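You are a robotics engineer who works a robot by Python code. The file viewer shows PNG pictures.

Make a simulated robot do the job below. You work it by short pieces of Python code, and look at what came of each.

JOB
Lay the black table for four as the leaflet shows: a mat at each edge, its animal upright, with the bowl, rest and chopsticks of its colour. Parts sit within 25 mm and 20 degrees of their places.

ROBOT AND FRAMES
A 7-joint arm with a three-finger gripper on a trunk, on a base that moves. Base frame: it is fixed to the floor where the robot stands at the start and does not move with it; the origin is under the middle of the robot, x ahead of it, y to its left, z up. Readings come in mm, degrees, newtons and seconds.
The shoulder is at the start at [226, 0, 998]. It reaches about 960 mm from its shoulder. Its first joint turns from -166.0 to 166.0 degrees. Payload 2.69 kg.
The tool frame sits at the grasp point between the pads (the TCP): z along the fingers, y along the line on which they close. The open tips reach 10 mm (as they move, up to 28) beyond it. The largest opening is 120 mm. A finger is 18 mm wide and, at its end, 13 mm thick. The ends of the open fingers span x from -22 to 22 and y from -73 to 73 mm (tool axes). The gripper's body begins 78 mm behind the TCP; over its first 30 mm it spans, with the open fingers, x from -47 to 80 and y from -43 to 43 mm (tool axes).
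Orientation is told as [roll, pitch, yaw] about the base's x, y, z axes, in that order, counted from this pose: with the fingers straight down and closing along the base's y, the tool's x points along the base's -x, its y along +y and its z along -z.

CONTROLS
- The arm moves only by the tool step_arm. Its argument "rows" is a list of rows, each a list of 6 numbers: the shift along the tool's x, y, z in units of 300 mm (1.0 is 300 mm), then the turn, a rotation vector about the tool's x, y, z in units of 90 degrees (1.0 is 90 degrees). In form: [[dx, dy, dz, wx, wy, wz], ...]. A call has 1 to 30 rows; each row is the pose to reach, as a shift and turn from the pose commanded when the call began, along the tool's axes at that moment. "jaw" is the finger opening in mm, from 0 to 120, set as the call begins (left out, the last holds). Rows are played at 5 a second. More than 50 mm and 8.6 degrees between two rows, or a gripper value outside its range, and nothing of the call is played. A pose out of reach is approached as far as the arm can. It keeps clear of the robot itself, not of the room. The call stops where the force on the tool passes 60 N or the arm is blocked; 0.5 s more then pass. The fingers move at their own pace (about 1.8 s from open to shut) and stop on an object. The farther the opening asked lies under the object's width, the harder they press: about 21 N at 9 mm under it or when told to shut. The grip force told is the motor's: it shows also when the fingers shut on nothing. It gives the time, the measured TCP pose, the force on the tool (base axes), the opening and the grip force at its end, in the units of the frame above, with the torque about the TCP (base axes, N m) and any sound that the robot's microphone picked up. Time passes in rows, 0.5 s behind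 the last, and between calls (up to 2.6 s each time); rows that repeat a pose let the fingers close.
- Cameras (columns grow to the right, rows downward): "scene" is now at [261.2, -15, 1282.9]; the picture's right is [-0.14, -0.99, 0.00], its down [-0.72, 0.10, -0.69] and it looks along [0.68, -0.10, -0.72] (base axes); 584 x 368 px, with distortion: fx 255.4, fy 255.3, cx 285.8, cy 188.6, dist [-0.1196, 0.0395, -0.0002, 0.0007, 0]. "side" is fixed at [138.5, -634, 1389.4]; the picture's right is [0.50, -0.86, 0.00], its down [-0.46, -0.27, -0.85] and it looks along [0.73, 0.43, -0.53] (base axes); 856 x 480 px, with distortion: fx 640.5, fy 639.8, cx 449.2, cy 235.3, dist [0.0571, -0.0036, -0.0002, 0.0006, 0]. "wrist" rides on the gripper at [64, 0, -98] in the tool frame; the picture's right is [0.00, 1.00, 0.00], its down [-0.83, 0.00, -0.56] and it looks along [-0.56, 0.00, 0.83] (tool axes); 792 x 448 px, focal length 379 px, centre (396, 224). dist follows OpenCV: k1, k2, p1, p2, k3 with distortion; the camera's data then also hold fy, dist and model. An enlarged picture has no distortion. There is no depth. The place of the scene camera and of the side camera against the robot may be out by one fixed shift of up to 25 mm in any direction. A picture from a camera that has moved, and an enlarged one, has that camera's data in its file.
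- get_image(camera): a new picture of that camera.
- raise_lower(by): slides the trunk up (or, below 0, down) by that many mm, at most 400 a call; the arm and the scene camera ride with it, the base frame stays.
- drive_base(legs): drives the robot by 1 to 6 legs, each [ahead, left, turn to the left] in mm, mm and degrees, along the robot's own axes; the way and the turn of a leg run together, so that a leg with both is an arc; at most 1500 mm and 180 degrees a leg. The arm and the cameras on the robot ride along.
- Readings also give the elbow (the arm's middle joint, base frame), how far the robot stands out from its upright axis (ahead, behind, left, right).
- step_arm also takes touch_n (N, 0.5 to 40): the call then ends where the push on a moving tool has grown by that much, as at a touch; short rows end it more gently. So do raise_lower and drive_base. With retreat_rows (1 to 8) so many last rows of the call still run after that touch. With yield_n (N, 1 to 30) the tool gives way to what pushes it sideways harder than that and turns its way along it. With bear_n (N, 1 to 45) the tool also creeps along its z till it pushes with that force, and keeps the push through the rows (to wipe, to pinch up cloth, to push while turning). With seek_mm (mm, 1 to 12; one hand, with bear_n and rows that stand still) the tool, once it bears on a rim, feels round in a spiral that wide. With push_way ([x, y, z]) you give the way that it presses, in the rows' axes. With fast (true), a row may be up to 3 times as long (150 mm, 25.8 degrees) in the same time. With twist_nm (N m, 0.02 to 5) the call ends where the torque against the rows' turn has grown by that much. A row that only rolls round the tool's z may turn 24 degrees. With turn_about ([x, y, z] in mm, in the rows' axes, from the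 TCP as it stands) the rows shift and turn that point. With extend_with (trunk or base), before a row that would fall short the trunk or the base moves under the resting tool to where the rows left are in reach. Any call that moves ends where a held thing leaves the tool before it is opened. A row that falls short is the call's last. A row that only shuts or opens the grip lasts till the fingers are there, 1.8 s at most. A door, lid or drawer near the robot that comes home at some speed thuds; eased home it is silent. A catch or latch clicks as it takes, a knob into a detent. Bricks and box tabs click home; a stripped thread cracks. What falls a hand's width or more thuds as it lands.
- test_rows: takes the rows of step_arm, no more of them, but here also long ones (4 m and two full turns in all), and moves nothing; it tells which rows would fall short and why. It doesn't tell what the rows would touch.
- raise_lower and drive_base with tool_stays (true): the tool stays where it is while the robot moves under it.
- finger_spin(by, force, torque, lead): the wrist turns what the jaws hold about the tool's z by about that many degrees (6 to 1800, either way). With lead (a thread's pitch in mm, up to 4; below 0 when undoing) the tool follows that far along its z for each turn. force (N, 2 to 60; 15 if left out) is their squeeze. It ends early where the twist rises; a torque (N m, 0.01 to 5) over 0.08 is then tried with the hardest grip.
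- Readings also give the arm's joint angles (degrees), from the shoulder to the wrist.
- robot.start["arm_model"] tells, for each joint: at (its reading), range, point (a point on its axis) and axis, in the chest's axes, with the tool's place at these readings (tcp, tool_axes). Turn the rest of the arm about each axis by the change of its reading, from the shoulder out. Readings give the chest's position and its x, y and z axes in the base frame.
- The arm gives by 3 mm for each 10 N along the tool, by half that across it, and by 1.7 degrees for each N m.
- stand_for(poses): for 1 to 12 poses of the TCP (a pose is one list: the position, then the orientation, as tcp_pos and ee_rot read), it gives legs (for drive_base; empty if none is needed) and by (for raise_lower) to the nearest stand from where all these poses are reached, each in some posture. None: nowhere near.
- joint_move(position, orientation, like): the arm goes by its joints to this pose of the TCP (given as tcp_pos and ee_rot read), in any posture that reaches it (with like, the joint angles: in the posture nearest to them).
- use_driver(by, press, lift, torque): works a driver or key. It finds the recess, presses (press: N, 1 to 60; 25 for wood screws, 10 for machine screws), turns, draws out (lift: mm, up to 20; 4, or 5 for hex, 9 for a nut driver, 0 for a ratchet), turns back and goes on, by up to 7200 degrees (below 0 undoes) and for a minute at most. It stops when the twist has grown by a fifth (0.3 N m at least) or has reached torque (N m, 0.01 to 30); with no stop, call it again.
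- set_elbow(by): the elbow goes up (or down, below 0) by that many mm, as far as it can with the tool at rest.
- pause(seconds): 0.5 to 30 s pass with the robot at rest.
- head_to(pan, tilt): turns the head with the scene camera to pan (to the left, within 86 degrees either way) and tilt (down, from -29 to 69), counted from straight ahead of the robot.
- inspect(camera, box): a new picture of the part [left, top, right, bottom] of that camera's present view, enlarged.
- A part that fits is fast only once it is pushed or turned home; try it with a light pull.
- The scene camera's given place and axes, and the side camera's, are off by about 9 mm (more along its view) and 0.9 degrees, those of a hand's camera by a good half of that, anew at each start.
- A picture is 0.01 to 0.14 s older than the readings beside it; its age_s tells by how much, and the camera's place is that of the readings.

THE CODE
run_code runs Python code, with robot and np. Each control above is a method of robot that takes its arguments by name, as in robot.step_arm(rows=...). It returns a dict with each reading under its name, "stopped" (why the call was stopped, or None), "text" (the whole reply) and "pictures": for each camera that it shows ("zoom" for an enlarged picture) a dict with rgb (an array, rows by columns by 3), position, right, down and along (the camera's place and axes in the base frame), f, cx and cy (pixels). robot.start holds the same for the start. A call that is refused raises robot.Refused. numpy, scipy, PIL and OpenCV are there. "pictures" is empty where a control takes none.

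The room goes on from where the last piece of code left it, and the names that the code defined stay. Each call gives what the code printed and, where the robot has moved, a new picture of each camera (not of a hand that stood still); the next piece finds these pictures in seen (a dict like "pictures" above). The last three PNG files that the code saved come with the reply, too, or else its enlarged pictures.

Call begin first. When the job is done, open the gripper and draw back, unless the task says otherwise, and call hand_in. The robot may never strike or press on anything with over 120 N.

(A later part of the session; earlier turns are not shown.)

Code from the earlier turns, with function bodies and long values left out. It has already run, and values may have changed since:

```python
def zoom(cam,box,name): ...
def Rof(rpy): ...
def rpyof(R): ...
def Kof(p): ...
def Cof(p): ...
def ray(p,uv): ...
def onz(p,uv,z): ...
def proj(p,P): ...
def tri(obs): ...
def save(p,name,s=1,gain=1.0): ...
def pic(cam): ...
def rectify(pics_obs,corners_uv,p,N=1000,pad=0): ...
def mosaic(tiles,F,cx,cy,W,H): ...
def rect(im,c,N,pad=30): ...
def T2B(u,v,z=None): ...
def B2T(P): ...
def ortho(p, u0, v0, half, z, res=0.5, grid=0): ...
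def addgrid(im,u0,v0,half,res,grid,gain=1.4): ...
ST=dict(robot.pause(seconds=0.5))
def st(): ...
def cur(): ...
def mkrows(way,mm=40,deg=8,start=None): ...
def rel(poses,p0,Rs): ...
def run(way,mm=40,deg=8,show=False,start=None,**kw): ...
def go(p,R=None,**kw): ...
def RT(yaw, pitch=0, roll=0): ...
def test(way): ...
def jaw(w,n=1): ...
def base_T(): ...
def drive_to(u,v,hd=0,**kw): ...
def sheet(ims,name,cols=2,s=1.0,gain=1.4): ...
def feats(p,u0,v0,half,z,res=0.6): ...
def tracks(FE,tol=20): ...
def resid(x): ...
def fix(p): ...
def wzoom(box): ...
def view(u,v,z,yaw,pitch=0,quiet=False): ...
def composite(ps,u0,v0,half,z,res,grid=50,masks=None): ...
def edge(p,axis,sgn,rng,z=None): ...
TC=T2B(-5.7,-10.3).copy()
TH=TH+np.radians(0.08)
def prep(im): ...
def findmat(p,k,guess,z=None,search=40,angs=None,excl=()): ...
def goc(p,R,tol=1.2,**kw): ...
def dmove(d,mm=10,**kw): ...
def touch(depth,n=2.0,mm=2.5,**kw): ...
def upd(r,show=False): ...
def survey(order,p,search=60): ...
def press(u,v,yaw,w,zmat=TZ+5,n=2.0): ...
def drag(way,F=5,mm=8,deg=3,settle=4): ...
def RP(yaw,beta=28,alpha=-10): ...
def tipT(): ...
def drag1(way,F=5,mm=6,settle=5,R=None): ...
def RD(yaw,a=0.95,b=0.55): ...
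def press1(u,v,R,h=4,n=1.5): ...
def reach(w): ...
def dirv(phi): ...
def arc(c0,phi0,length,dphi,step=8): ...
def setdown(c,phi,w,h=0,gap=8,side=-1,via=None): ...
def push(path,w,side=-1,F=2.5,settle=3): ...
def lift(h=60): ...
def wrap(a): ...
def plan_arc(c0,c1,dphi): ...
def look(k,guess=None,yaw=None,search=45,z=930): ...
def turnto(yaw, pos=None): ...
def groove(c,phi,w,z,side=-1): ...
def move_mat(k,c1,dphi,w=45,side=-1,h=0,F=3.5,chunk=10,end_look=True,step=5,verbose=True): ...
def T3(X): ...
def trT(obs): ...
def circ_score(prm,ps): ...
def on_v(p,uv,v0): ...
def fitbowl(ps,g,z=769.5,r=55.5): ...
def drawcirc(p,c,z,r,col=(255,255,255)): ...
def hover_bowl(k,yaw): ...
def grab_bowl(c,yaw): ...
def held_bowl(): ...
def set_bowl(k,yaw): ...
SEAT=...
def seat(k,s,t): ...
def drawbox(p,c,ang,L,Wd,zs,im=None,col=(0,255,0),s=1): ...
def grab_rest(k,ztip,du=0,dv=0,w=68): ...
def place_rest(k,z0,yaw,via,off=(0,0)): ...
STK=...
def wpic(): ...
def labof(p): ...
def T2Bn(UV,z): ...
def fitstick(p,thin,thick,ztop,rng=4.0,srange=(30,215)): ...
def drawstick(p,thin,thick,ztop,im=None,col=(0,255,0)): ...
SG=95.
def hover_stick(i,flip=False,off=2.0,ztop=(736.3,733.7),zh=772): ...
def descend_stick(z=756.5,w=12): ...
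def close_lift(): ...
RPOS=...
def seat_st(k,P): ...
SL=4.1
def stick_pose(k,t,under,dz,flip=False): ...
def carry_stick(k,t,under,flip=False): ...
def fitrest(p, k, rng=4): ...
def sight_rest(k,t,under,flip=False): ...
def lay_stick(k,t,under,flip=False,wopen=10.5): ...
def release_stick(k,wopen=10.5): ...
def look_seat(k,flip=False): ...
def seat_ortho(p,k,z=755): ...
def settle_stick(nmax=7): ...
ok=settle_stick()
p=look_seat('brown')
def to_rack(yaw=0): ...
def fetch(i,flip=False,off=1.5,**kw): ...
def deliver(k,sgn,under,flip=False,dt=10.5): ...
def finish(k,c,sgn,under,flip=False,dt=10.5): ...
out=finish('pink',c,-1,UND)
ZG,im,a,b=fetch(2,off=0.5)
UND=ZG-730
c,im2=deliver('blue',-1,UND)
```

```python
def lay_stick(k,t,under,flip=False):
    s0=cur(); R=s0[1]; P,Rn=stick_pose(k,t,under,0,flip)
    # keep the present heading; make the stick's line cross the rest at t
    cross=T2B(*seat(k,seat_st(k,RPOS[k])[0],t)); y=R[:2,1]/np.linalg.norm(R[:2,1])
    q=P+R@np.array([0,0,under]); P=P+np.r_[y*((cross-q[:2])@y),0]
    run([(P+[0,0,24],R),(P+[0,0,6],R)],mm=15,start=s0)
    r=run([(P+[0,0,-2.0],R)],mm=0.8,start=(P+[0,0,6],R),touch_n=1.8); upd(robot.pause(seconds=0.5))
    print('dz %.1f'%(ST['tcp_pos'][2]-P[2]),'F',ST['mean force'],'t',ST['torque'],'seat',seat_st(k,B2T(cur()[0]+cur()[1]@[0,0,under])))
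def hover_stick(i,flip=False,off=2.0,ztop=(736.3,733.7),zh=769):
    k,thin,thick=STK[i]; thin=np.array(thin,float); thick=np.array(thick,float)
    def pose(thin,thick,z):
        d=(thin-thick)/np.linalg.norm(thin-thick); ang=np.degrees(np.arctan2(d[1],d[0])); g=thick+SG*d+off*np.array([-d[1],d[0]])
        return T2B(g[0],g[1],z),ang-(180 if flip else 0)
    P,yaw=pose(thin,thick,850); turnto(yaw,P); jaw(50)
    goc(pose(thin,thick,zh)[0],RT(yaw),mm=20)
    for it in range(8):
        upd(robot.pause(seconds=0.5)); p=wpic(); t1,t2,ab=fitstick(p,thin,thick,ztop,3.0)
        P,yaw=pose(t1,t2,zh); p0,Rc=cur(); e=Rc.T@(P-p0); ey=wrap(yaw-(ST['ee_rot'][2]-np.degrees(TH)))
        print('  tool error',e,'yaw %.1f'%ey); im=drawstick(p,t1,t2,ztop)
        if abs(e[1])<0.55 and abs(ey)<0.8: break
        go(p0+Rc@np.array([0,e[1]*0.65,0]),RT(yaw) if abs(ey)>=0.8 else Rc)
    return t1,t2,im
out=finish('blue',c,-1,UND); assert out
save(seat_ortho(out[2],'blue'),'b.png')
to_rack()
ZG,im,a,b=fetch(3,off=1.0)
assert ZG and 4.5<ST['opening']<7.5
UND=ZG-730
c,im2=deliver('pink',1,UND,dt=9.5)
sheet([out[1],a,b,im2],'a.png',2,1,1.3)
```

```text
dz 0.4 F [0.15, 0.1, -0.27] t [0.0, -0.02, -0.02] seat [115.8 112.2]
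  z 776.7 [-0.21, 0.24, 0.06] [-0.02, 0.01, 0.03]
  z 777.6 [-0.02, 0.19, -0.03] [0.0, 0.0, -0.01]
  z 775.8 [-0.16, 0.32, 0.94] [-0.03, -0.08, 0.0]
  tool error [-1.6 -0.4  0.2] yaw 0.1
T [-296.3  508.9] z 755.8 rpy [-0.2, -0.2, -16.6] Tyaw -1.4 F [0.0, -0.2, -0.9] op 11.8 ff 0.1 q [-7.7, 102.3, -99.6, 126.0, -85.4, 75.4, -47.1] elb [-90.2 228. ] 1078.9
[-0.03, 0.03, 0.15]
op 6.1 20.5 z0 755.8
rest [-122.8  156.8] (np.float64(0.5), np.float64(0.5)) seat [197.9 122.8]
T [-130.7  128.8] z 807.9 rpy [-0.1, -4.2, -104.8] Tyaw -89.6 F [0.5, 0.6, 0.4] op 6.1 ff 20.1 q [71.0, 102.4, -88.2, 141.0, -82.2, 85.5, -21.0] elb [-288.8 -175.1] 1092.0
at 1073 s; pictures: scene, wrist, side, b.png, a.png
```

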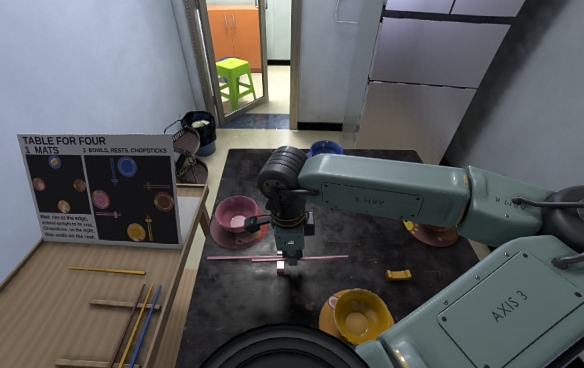

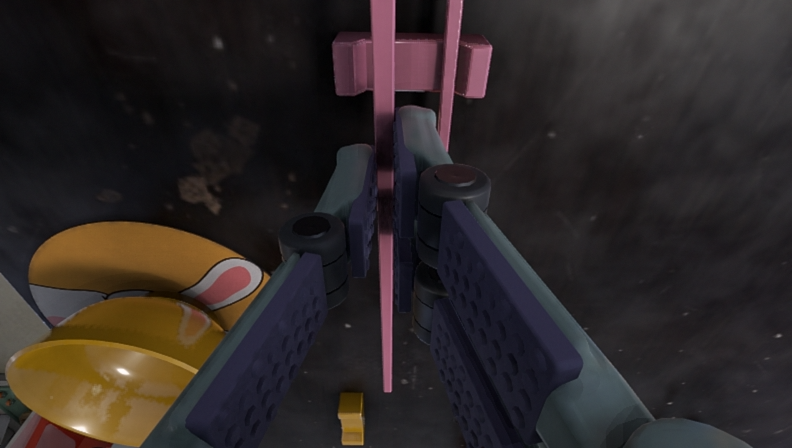

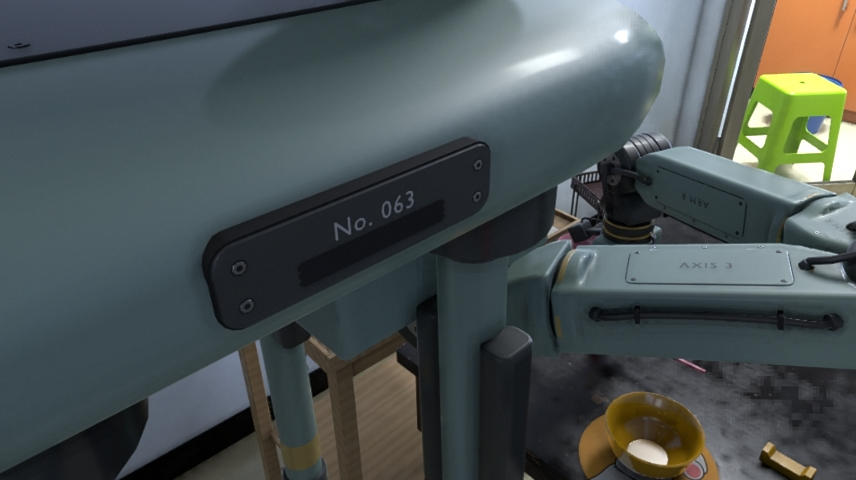

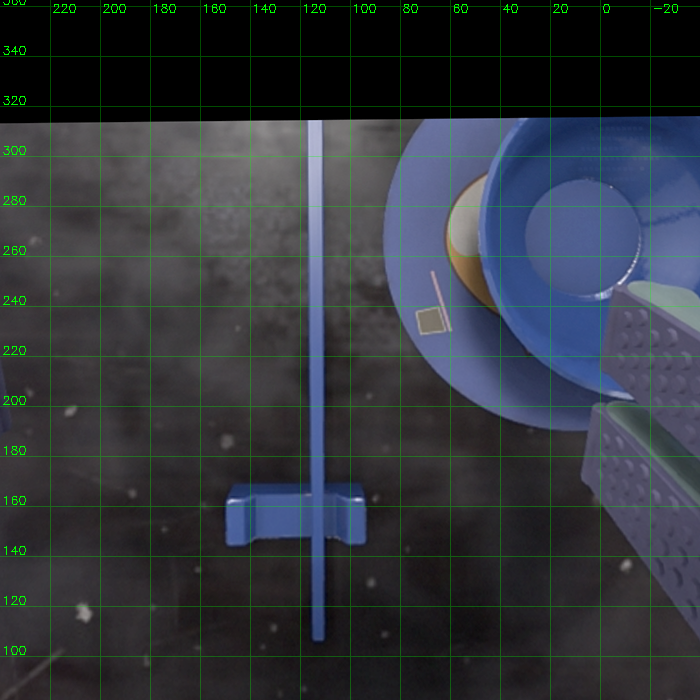

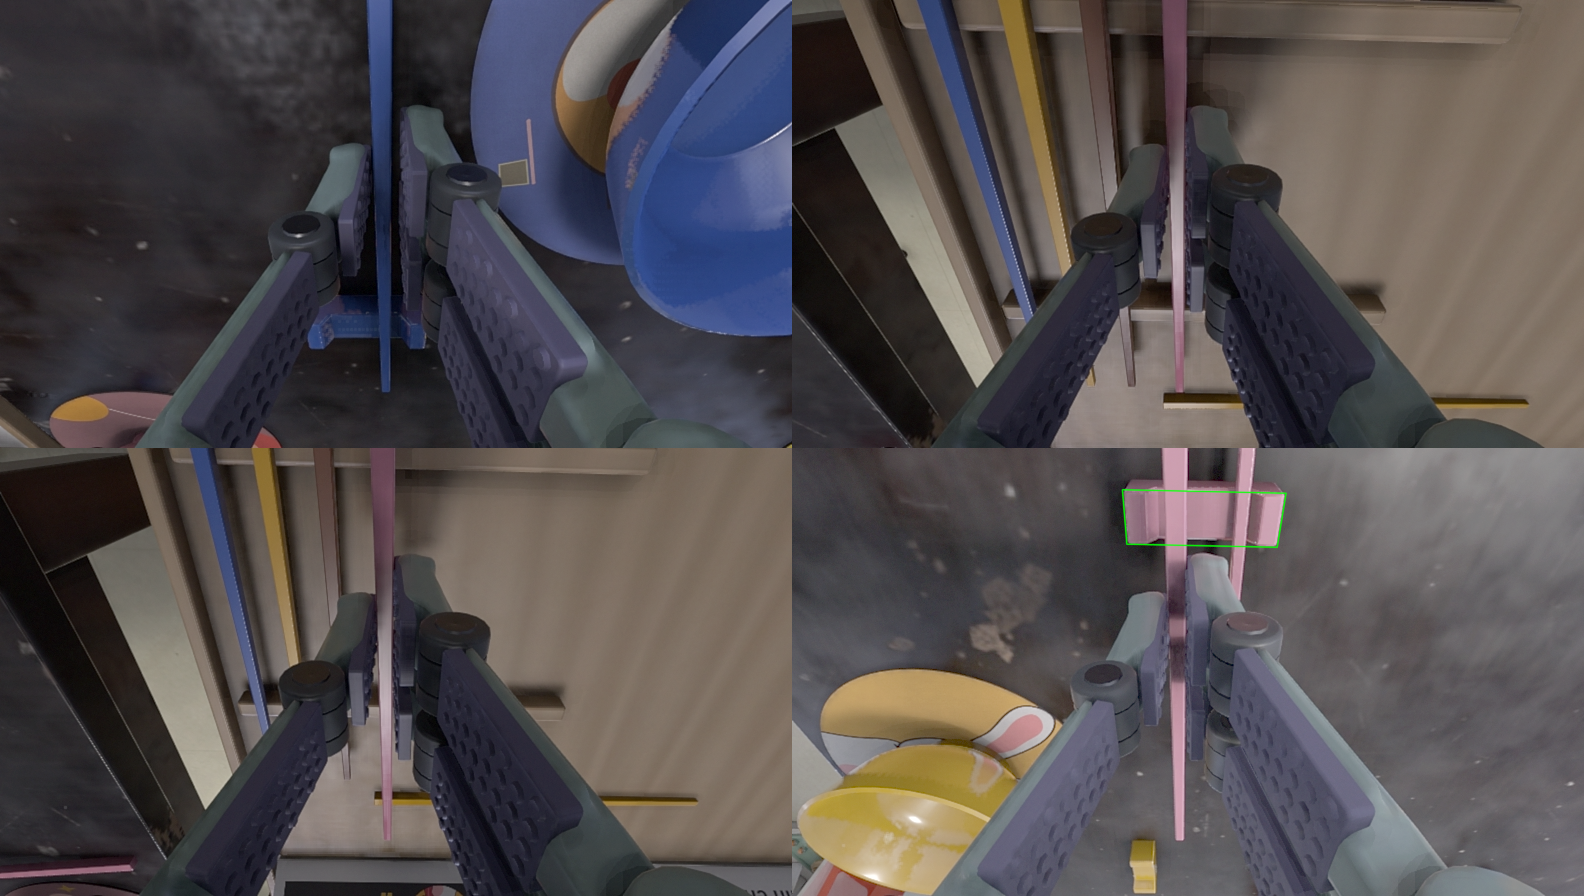

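```python
out=finish('pink',c,1,UND,dt=9.5); assert out
save(seat_ortho(out[2],'pink'),'b.png')
to_rack()
ZG,im,a,b=fetch(4,off=1.6)
sheet([out[1],im,a]+([b] if b else []),'a.png',2,1,1.3)
```

```text
dz -0.5 F [-0.01, 0.38, -0.24] t [0.01, 0.01, -0.01] seat [114.8 134.2]
  z 777.7 [0.03, 0.16, -0.31] [0.0, 0.0, 0.01]
  z 776.7 [0.36, 0.09, -0.24] [0.02, 0.02, 0.03]
  z 776.7 [-0.09, 0.01, 0.05] [0.01, 0.02, -0.03]
  z 777.0 [0.05, 0.21, 1.4] [-0.02, 0.04, 0.01]
  tool error [ 0.7  1.  -0.3] yaw 0.2
  tool error [-0.  -1.8  0.6] yaw 0.2
  tool error [ 0.5 -1.6  1.6] yaw 0.2
  tool error [1.3 1.9 0. ] yaw 0.2
  tool error [ 1.5 -1.3  0.5] yaw 0.1
  tool error [1.3 0.4 1.1] yaw 0.2
T [-298.1  486.7] z 755.1 rpy [0.3, -0.3, -17.2] Tyaw -2.0 F [-0.6, 0.6, -0.4] op 11.8 ff 0.0 q [-4.8, 104.0, -100.0, 130.4, -85.9, 73.4, -45.0] elb [-86.9 210.8] 1089.2
[0.02, 0.05, -0.19]
op 6.2 20.4 z0 755.0
at 1115 s; pictures: scene, wrist, side, b.png, a.png
```

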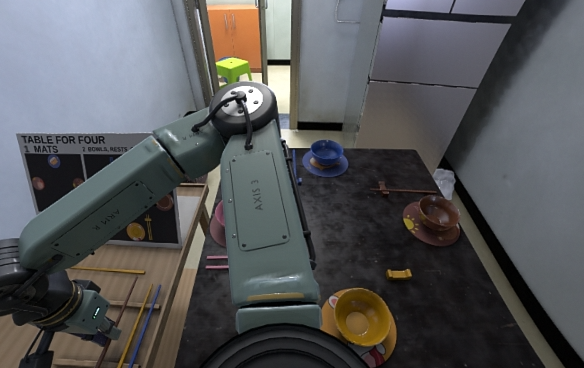

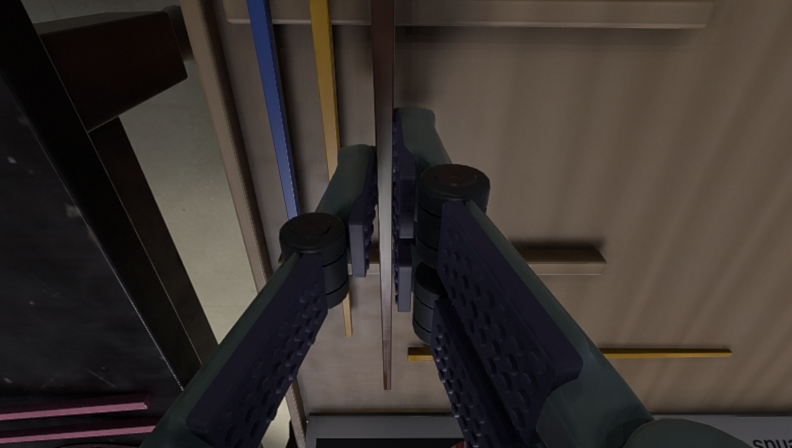

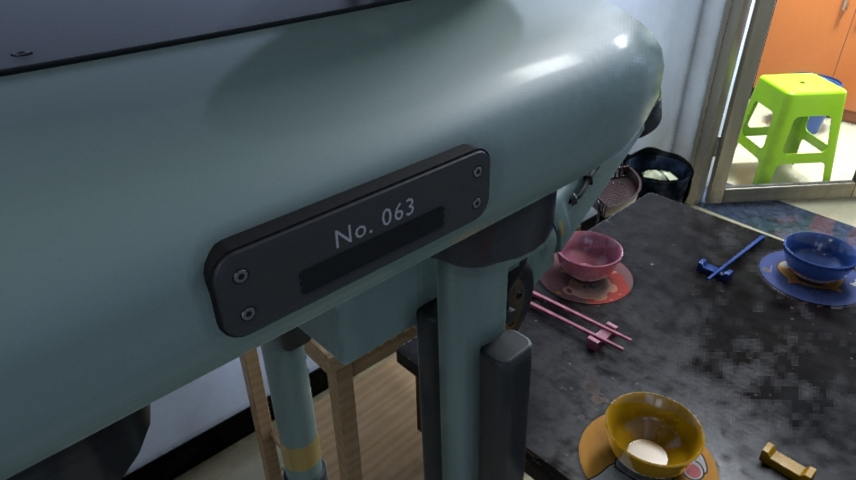

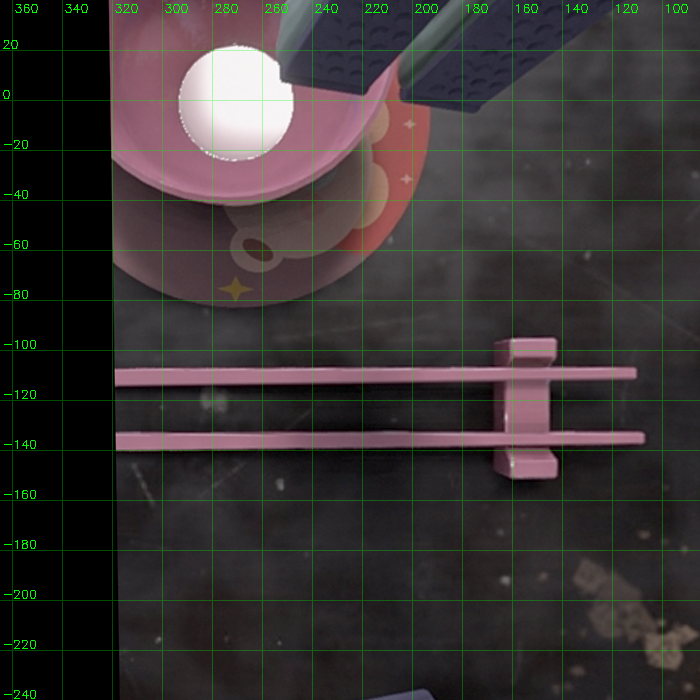

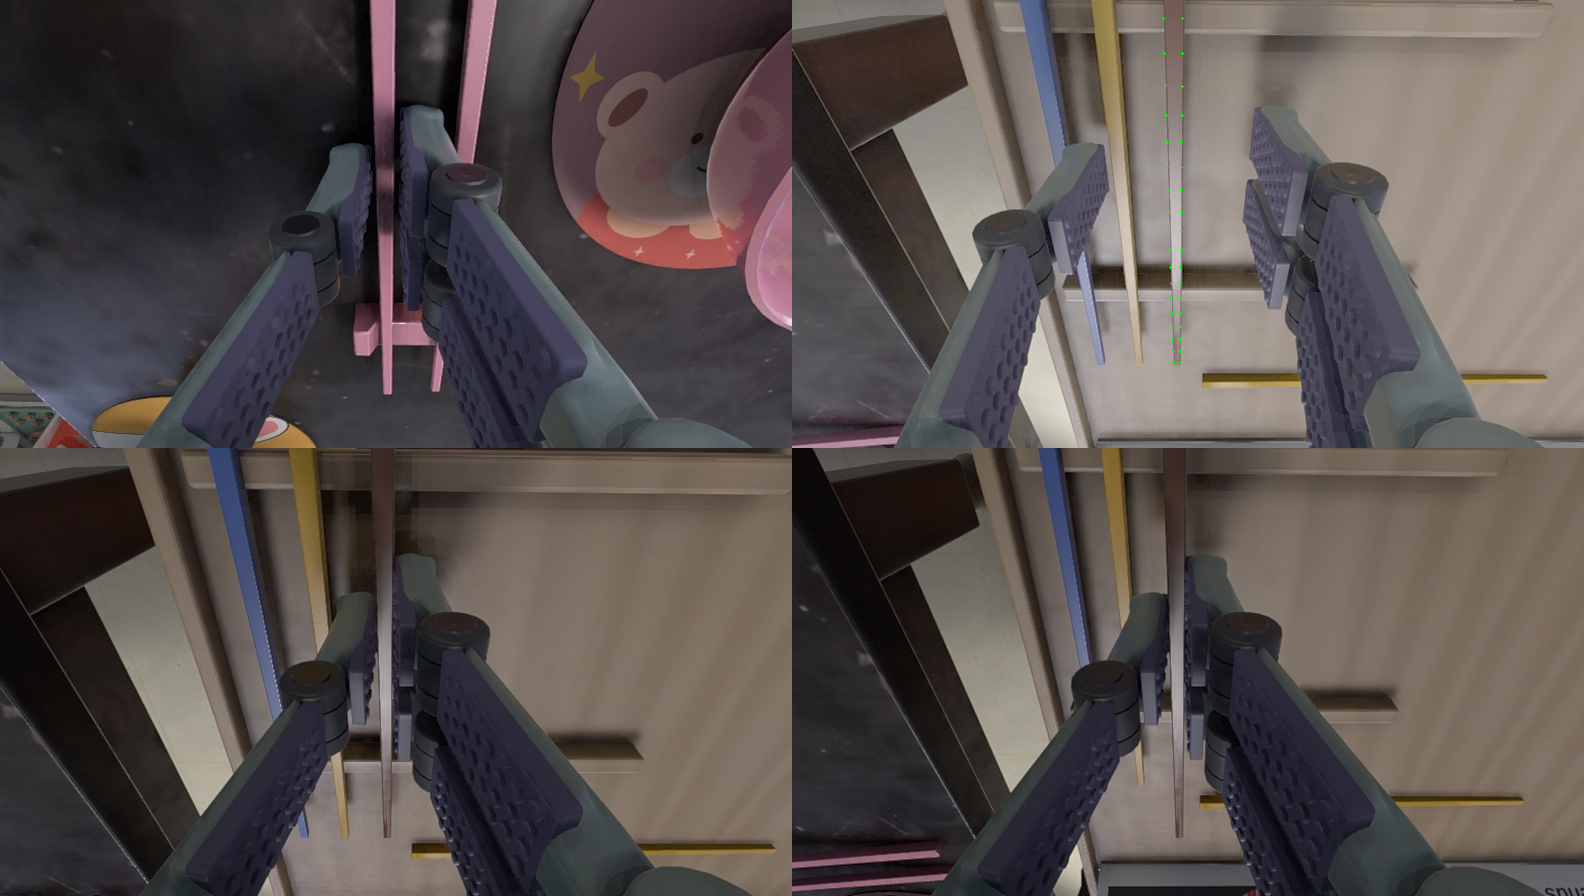

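```python
assert 4.5<ST['opening']<7.5
UND=ZG-730; RPOS['brown']=np.array([124.8,-158.5])
c,im2=deliver('brown',1,UND,dt=11)
assert np.linalg.norm(c-RPOS['brown'])<3.5
out=finish('brown',c,1,UND,dt=11); assert out
save(seat_ortho(out[2],'brown'),'b.png'); sheet([im2,out[1]],'a.png',2,1,1.3)
```

```text
rest [ 124.5 -159.5] (np.float64(-1.0), np.float64(-0.25)) seat [195.2 124.5]
T [ 137.9 -128.9] z 808.7 rpy [-0.1, -3.8, 74.8] Tyaw 90.0 F [-0.3, -0.5, 0.2] op 6.2 ff 20.1 q [58.9, 98.6, -97.5, 65.4, -75.2, 86.4, 94.9] elb [-223.6 -145.1] 1059.6
dz -1.2 F [0.38, 0.07, -0.56] t [0.01, -0.02, 0.02] seat [116.5 135.1]
  z 776.6 [0.23, 0.06, 2.63] [0.13, -0.03, -0.06]
at 1148 s; pictures: scene, wrist, side, b.png, a.png
```

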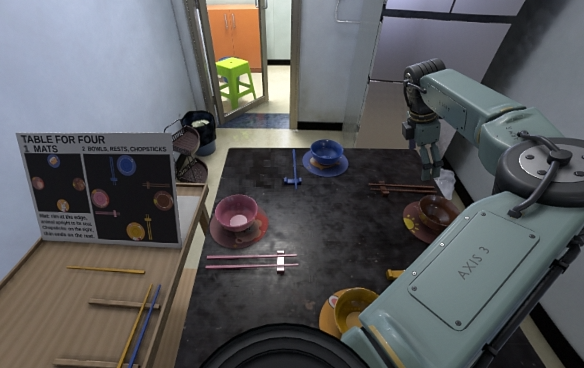

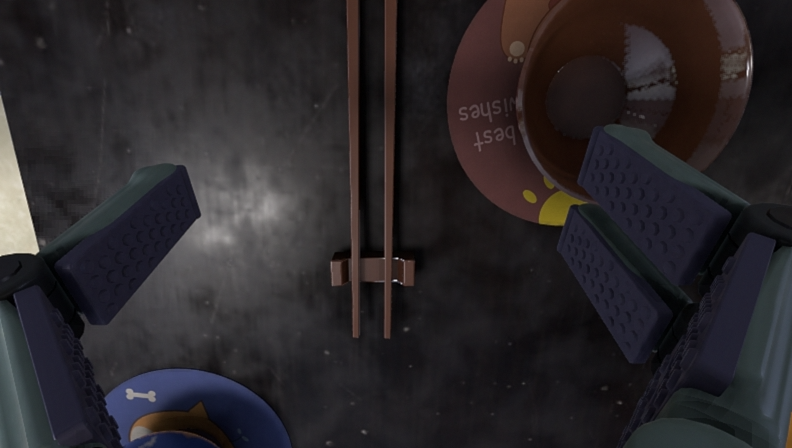

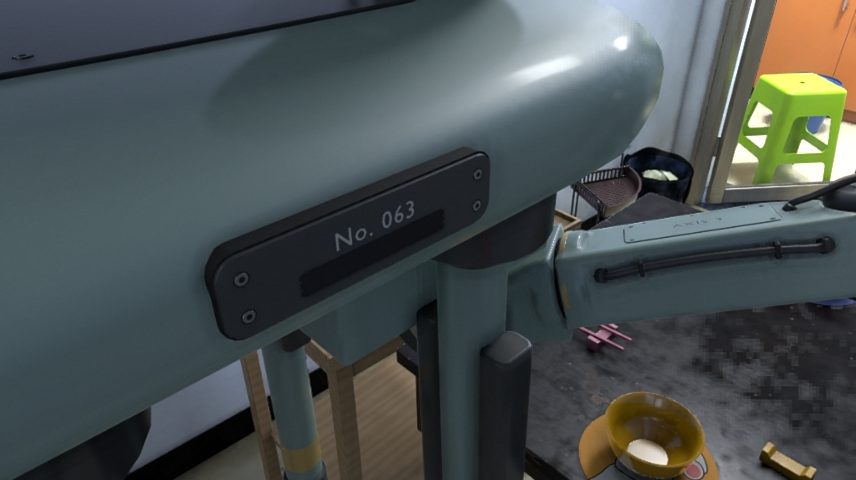

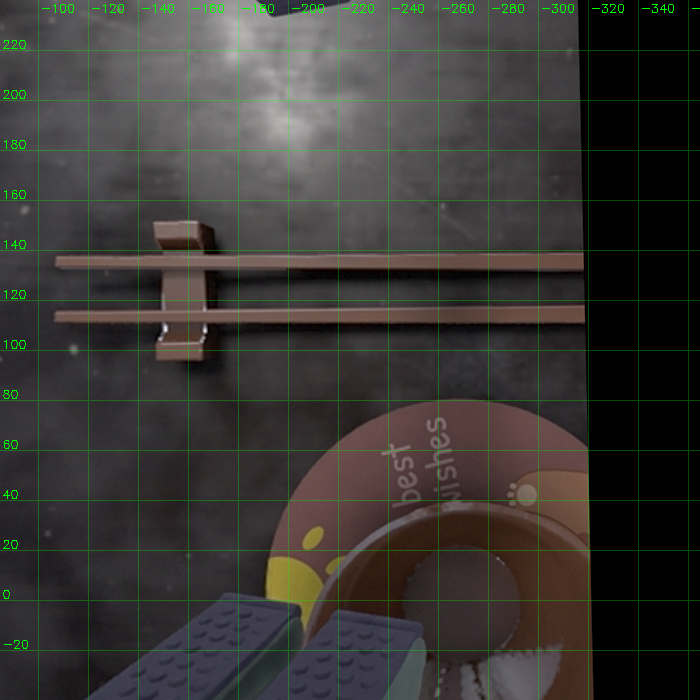

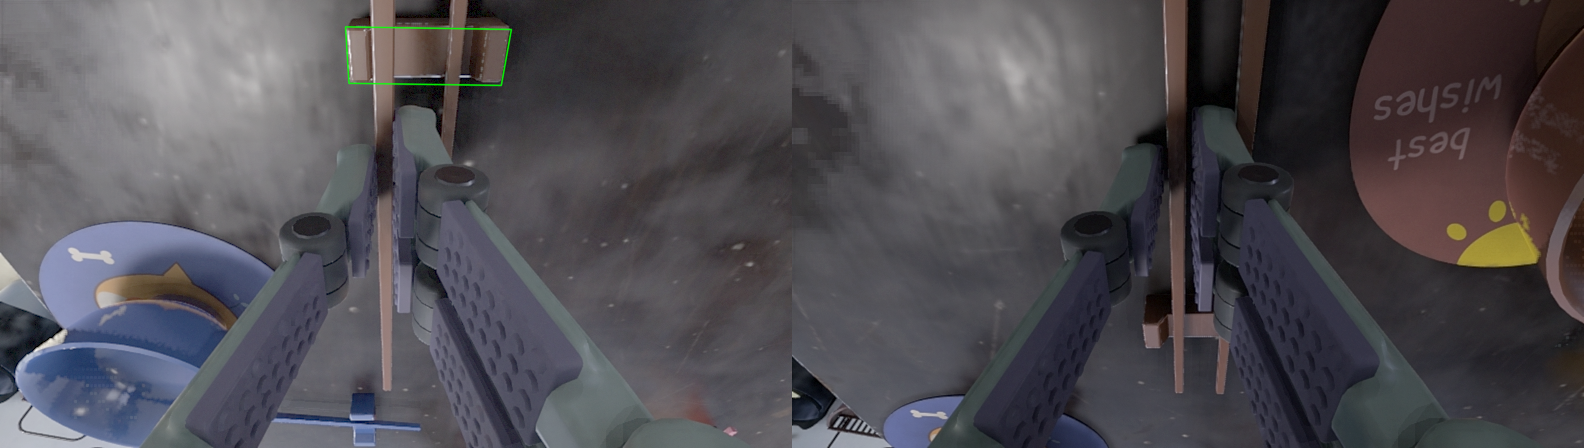

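```python
to_rack()
P,R1=stick_pose('yellow',130,25,0)
print(test([(T2B(-90,120,875),RT(0)),(T2B(-20,0,875),RT(0)),(T2B(-125,-130,808),R1),(P+[0,0,24],R1),(P,R1)]))
ZG,im,a,b=fetch(5,off=1.6)
sheet([im,a]+([b] if b else []),'a.png',2,1,1.3)
```

```text
would fall short: row 5 (row 5: the arm would meet the robot's body; short by 17.0 mm and 0.0 degrees; another posture of the arm reaches the last pose; with extend_with the robot looks for a place from which the rows are in reach)
  tool error [-0.2  2.   0.5] yaw 0.2
  tool error [0.6 0.1 1.1] yaw 0.3
T [-299.1  469.3] z 756.5 rpy [-0.1, 0.1, -17.3] Tyaw -2.1 F [0.1, -0.9, 0.4] op 12.1 ff 0.0 q [-2.0, 101.4, -98.7, 133.2, -87.4, 76.0, -44.4] elb [-83.1 194.1] 1078.7
[0.28, -0.14, 0.25]
op 5.9 20.2 z0 756.5
at 1174 s; pictures: scene, wrist, side, a.png
```

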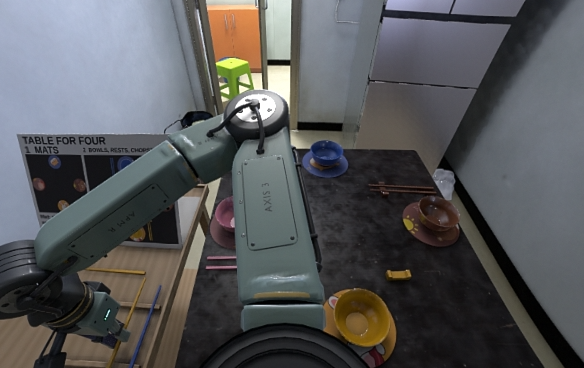

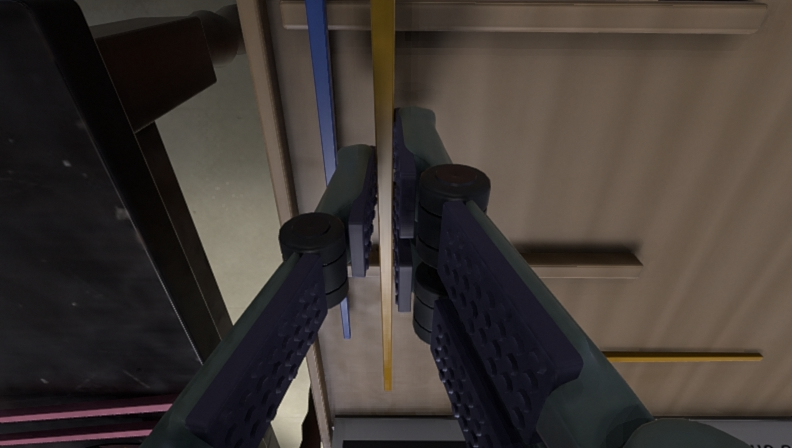

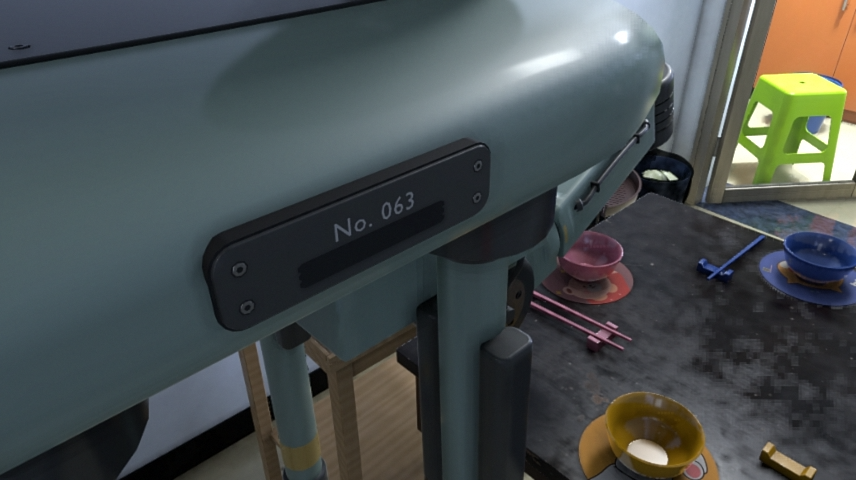

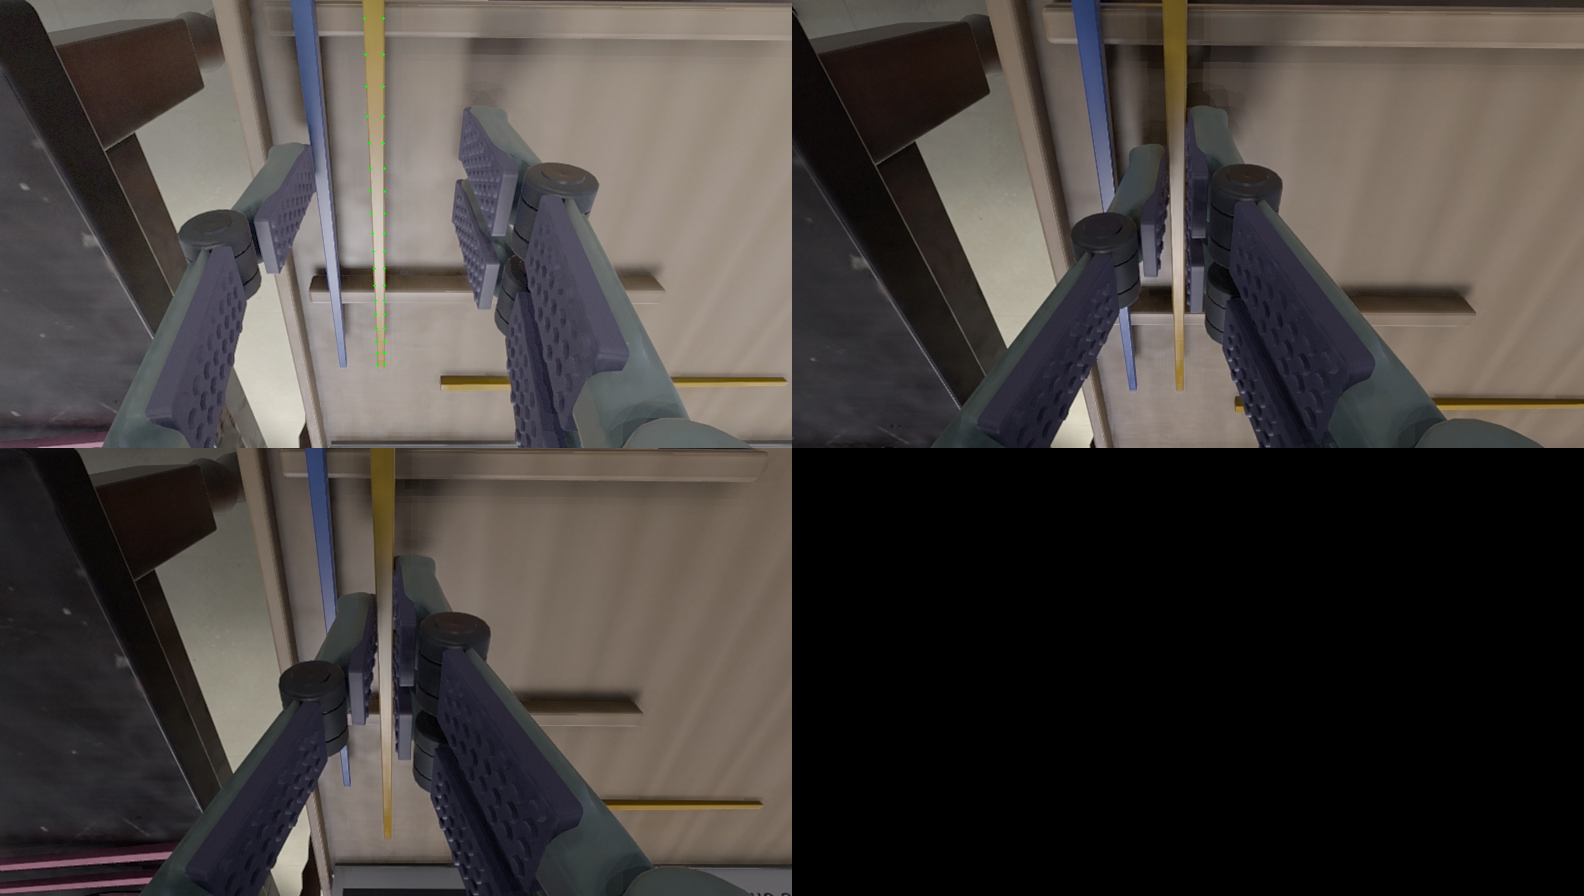

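```python
UND=ZG-730
p,R=cur(); go([p[0],p[1],875],R,mm=25); go(T2B(-150,330,875),R,mm=35)
drive_to(-770,100,0)
P,R1=stick_pose('yellow',110,25,0)
txt=test([(T2B(-90,120,875),RT(0)),(T2B(-20,0,875),RT(0)),(T2B(-125,-110,808),R1),(P+[0,0,24],R1),(P-[0,0,4],R1)]); print(txt)
assert txt.startswith('every') and 4.5<ST['opening']<7.5
c,im2=deliver('yellow',-1,UND,dt=11)
assert np.linalg.norm(c-RPOS['yellow'])<4
out=finish('yellow',c,-1,UND,dt=11); assert out
save(seat_ortho(out[2],'yellow'),'b.png'); sheet([im2,out[1]],'a.png',2,1,1.3)
```

```text
base (array([-777.3,  100.9]), np.float64(-0.47999999999999865)) [601.0, 306.0, 306.0, 306.0]
every row is in reach
rest [-159.2 -120. ] (np.float64(1.5), np.float64(0.5)) seat [193.1 120. ]
T [-128.9 -106.2] z 809.7 rpy [0.0, -3.9, -15.3] Tyaw -0.1 F [0.2, 0.0, -1.0] op 5.9 ff 19.9 q [83.0, 88.3, -83.9, 113.5, -91.2, 92.8, -150.1] elb [-475.5 -255.2] 1005.5
STOP: stopped in row 10: the force on the tool changed by as much as was asked; the commanded pose now lies on the r
dz -0.8 F [-0.07, 0.04, 0.19] t [0.02, -0.01, 0.01] seat [118.9 110. ]
  z 778.1 [0.05, 0.0, 2.4] [-0.02, -0.14, 0.03]
at 1200 s; pictures: scene, wrist, side, b.png, a.png
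```

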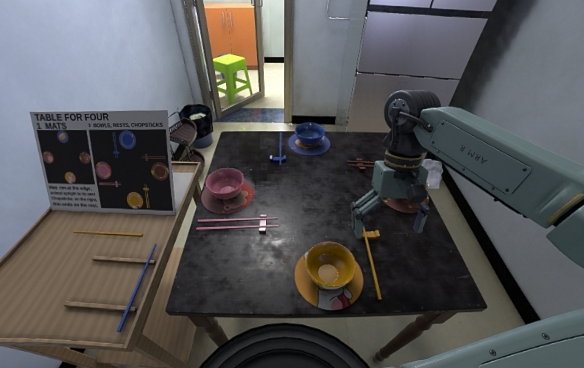

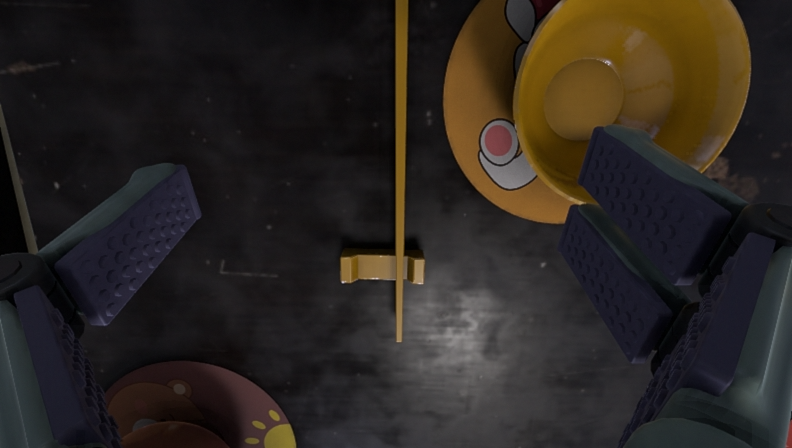

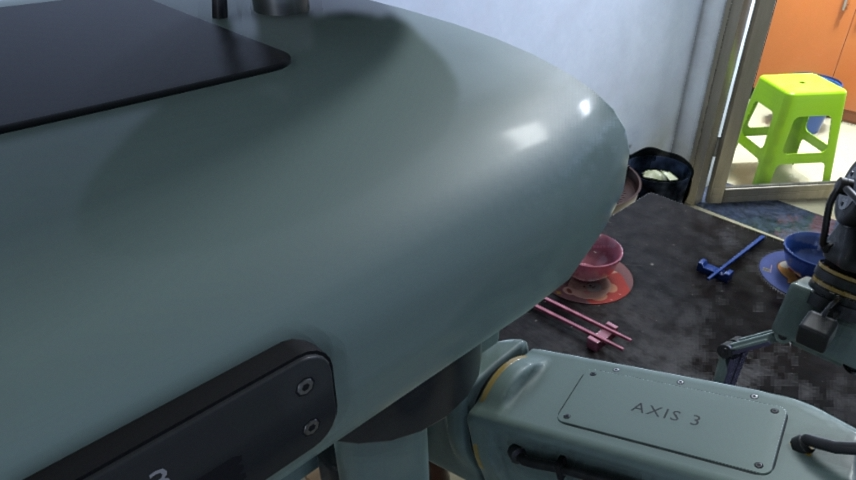

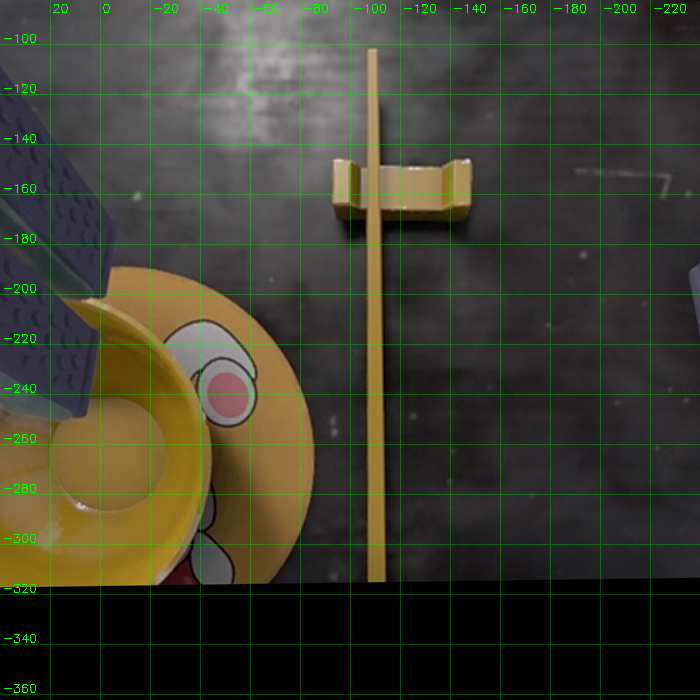

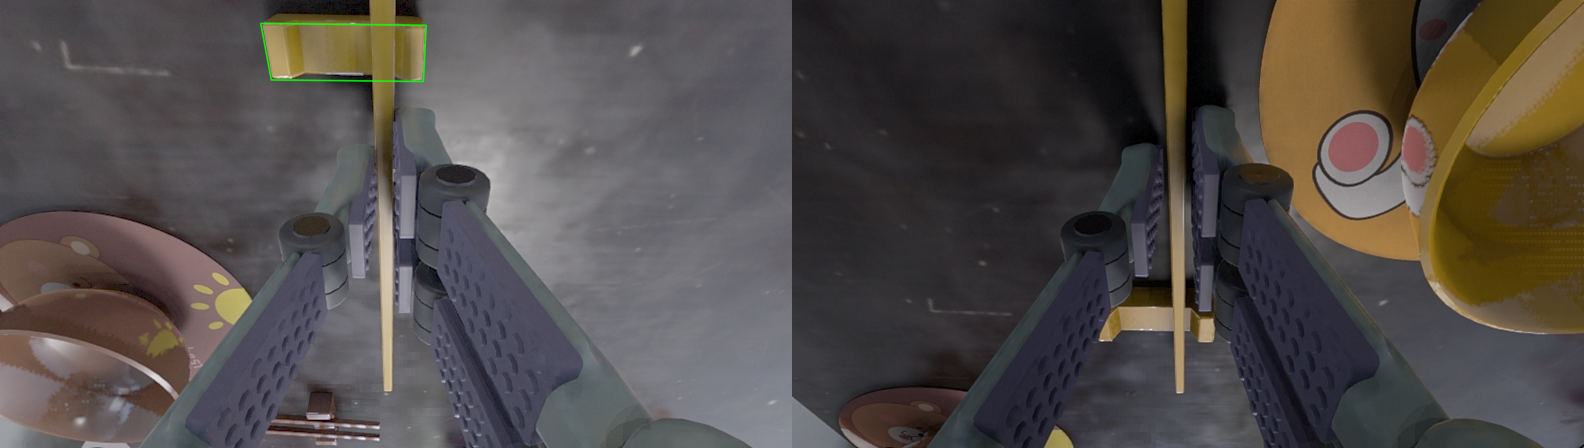

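```python
to_rack(-90)
t1,t2,im=hover_stick(7,True,0.0,ztop=(725.8,723.2),zh=760)
jaw(18,3); r=touch(18,1.8,mm=1.0); upd(robot.pause(seconds=0.5)); st(); print(ST['mean force'])
assert r['stopped'] and ST['tcp_pos'][2]<749.5
ZG,a,b=close_lift(); sheet([im,a,b],'a.png',2,1,1.3)
```

```text
tool error [-0.6  2.3 -0.3] yaw -0.0
  tool error [ 0.5 -1.  -1.7] yaw -0.0
  tool error [ 0.5 -1.1 -1.7] yaw -0.0
  tool error [ 0.1 -0.  -0.5] yaw -0.0
STOP: stopped in row 13: the force on the tool changed by as much as was asked; the commanded pose now lies on the r
T [-136.7  592.4] z 749.1 rpy [0.1, 0.0, -107.1] Tyaw -91.9 F [0.1, -0.7, 0.8] op 18.4 ff 0.0 q [-18.4, 95.2, -101.8, 66.1, -80.5, 81.4, -5.2] elb [-217.5  240.9] 1030.6
[0.17, 0.31, 0.29]
op 5.9 19.7 z0 749.1
at 1224 s; pictures: scene, wrist, side, a.png
```

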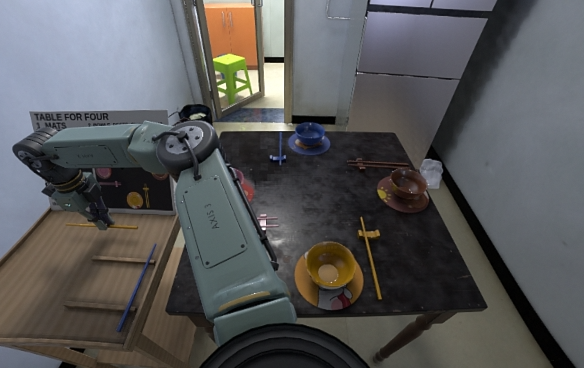

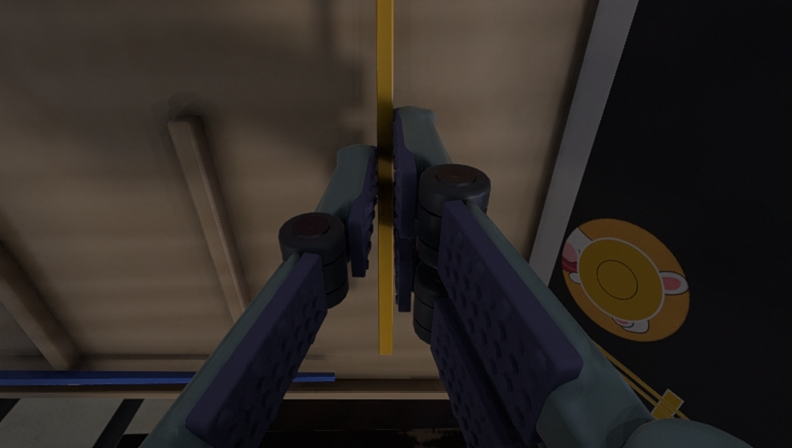

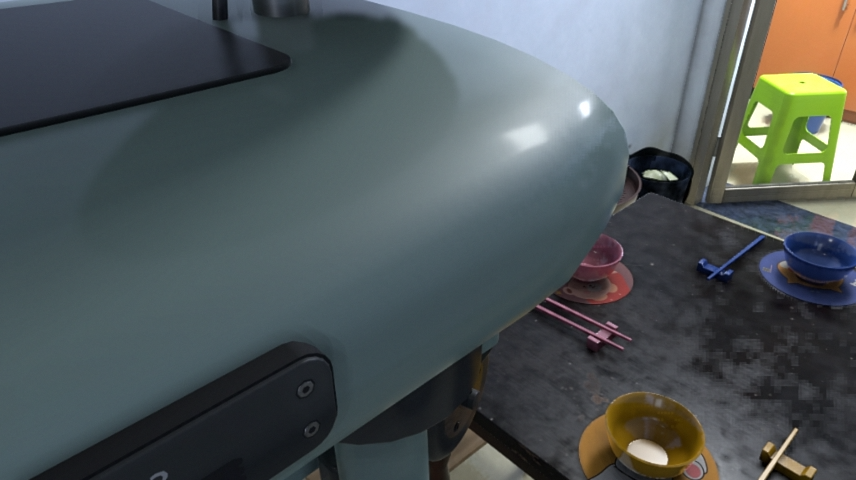

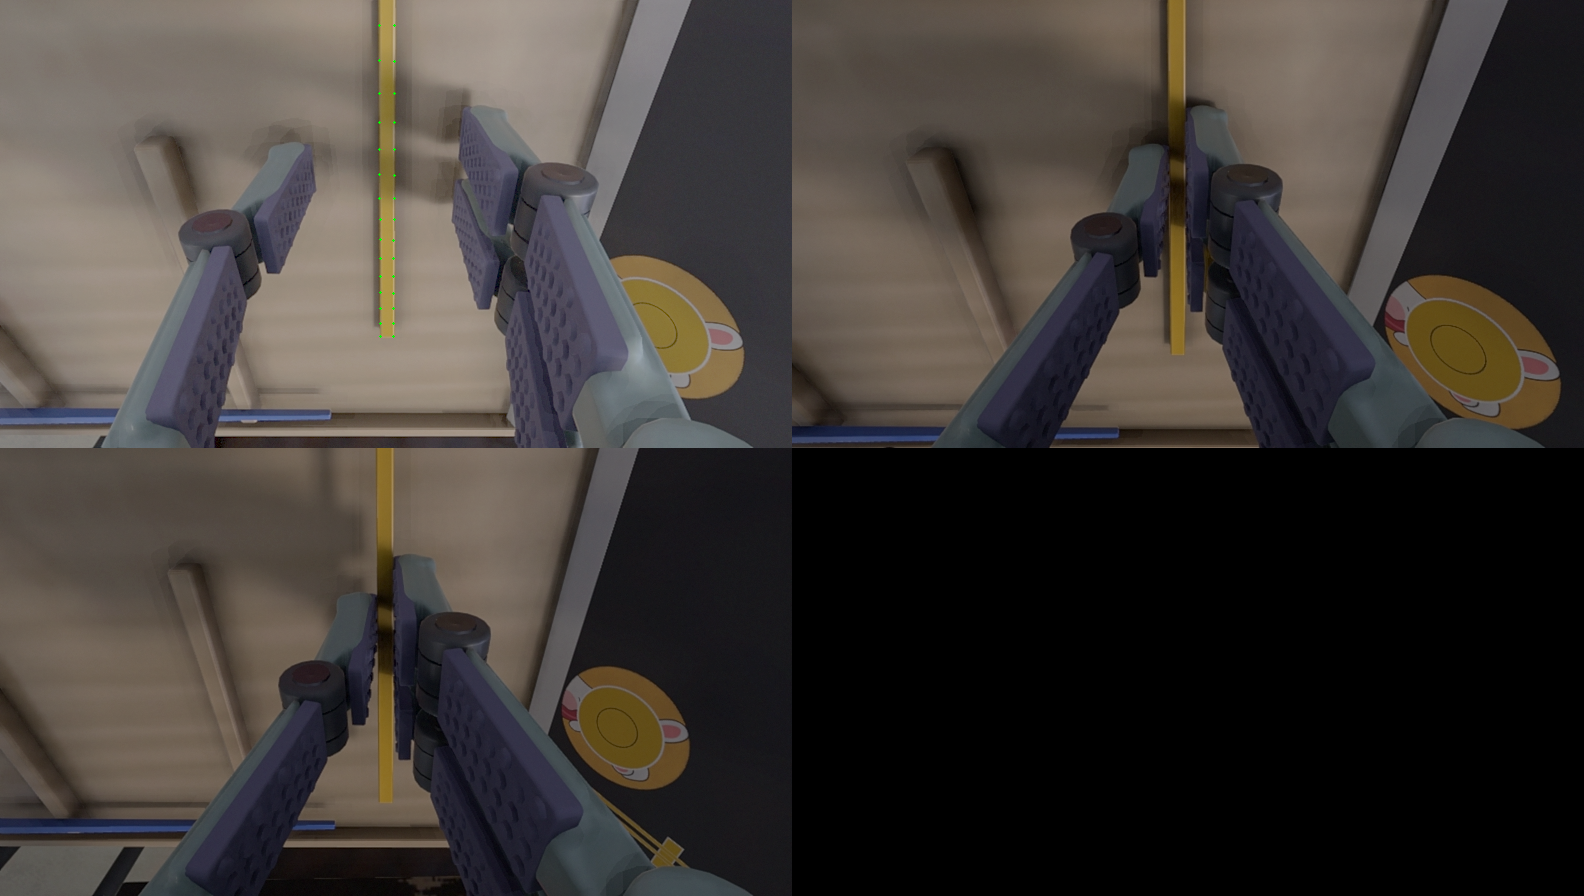

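```python
S_0=24.
def stick_pose(k,t,under,dz,flip=False):
    a=SEAT[k][1]; R=RT(a-180,SL) if flip else RT(a,-SL)
    g=seat(k,S_0+SG,t); return T2B(g[0],g[1],746+SG*np.tan(np.radians(SL))+dz)-R@np.array([0,0,under]),R
UND=28.2; RPOS['yellow']=np.array([-159.5,-120.3])
c,im2=deliver('yellow',1,UND,flip=True,dt=10.5)
assert np.linalg.norm(c-RPOS['yellow'])<4 and 4.5<ST['opening']<7.5
out=finish('yellow',c,1,UND,flip=True,dt=10.5); assert out
save(seat_ortho(out[2],'yellow'),'b.png'); sheet([im2,out[1]],'a.png',2,1,1.3)
```

```text
rest [-157.5 -120. ] (np.float64(2.0), np.float64(-0.25)) seat [194.8 120.1]
T [-189.8 -129.5] z 812.0 rpy [-0.5, 4.2, 164.4] Tyaw 179.6 F [-0.1, 0.0, -0.6] op 5.9 ff 20.1 q [94.7, 104.1, -91.5, 121.4, -80.0, 77.5, 25.9] elb [-543.8 -252.4] 1095.0
STOP: stopped in row 10: the force on the tool changed by as much as was asked; the commanded pose now lies on the r
dz 0.4 F [-0.37, -0.01, 0.87] t [-0.01, -0.03, -0.04] seat [118.4 131.5]
at 1248 s; pictures: scene, wrist, side, b.png, a.png
```

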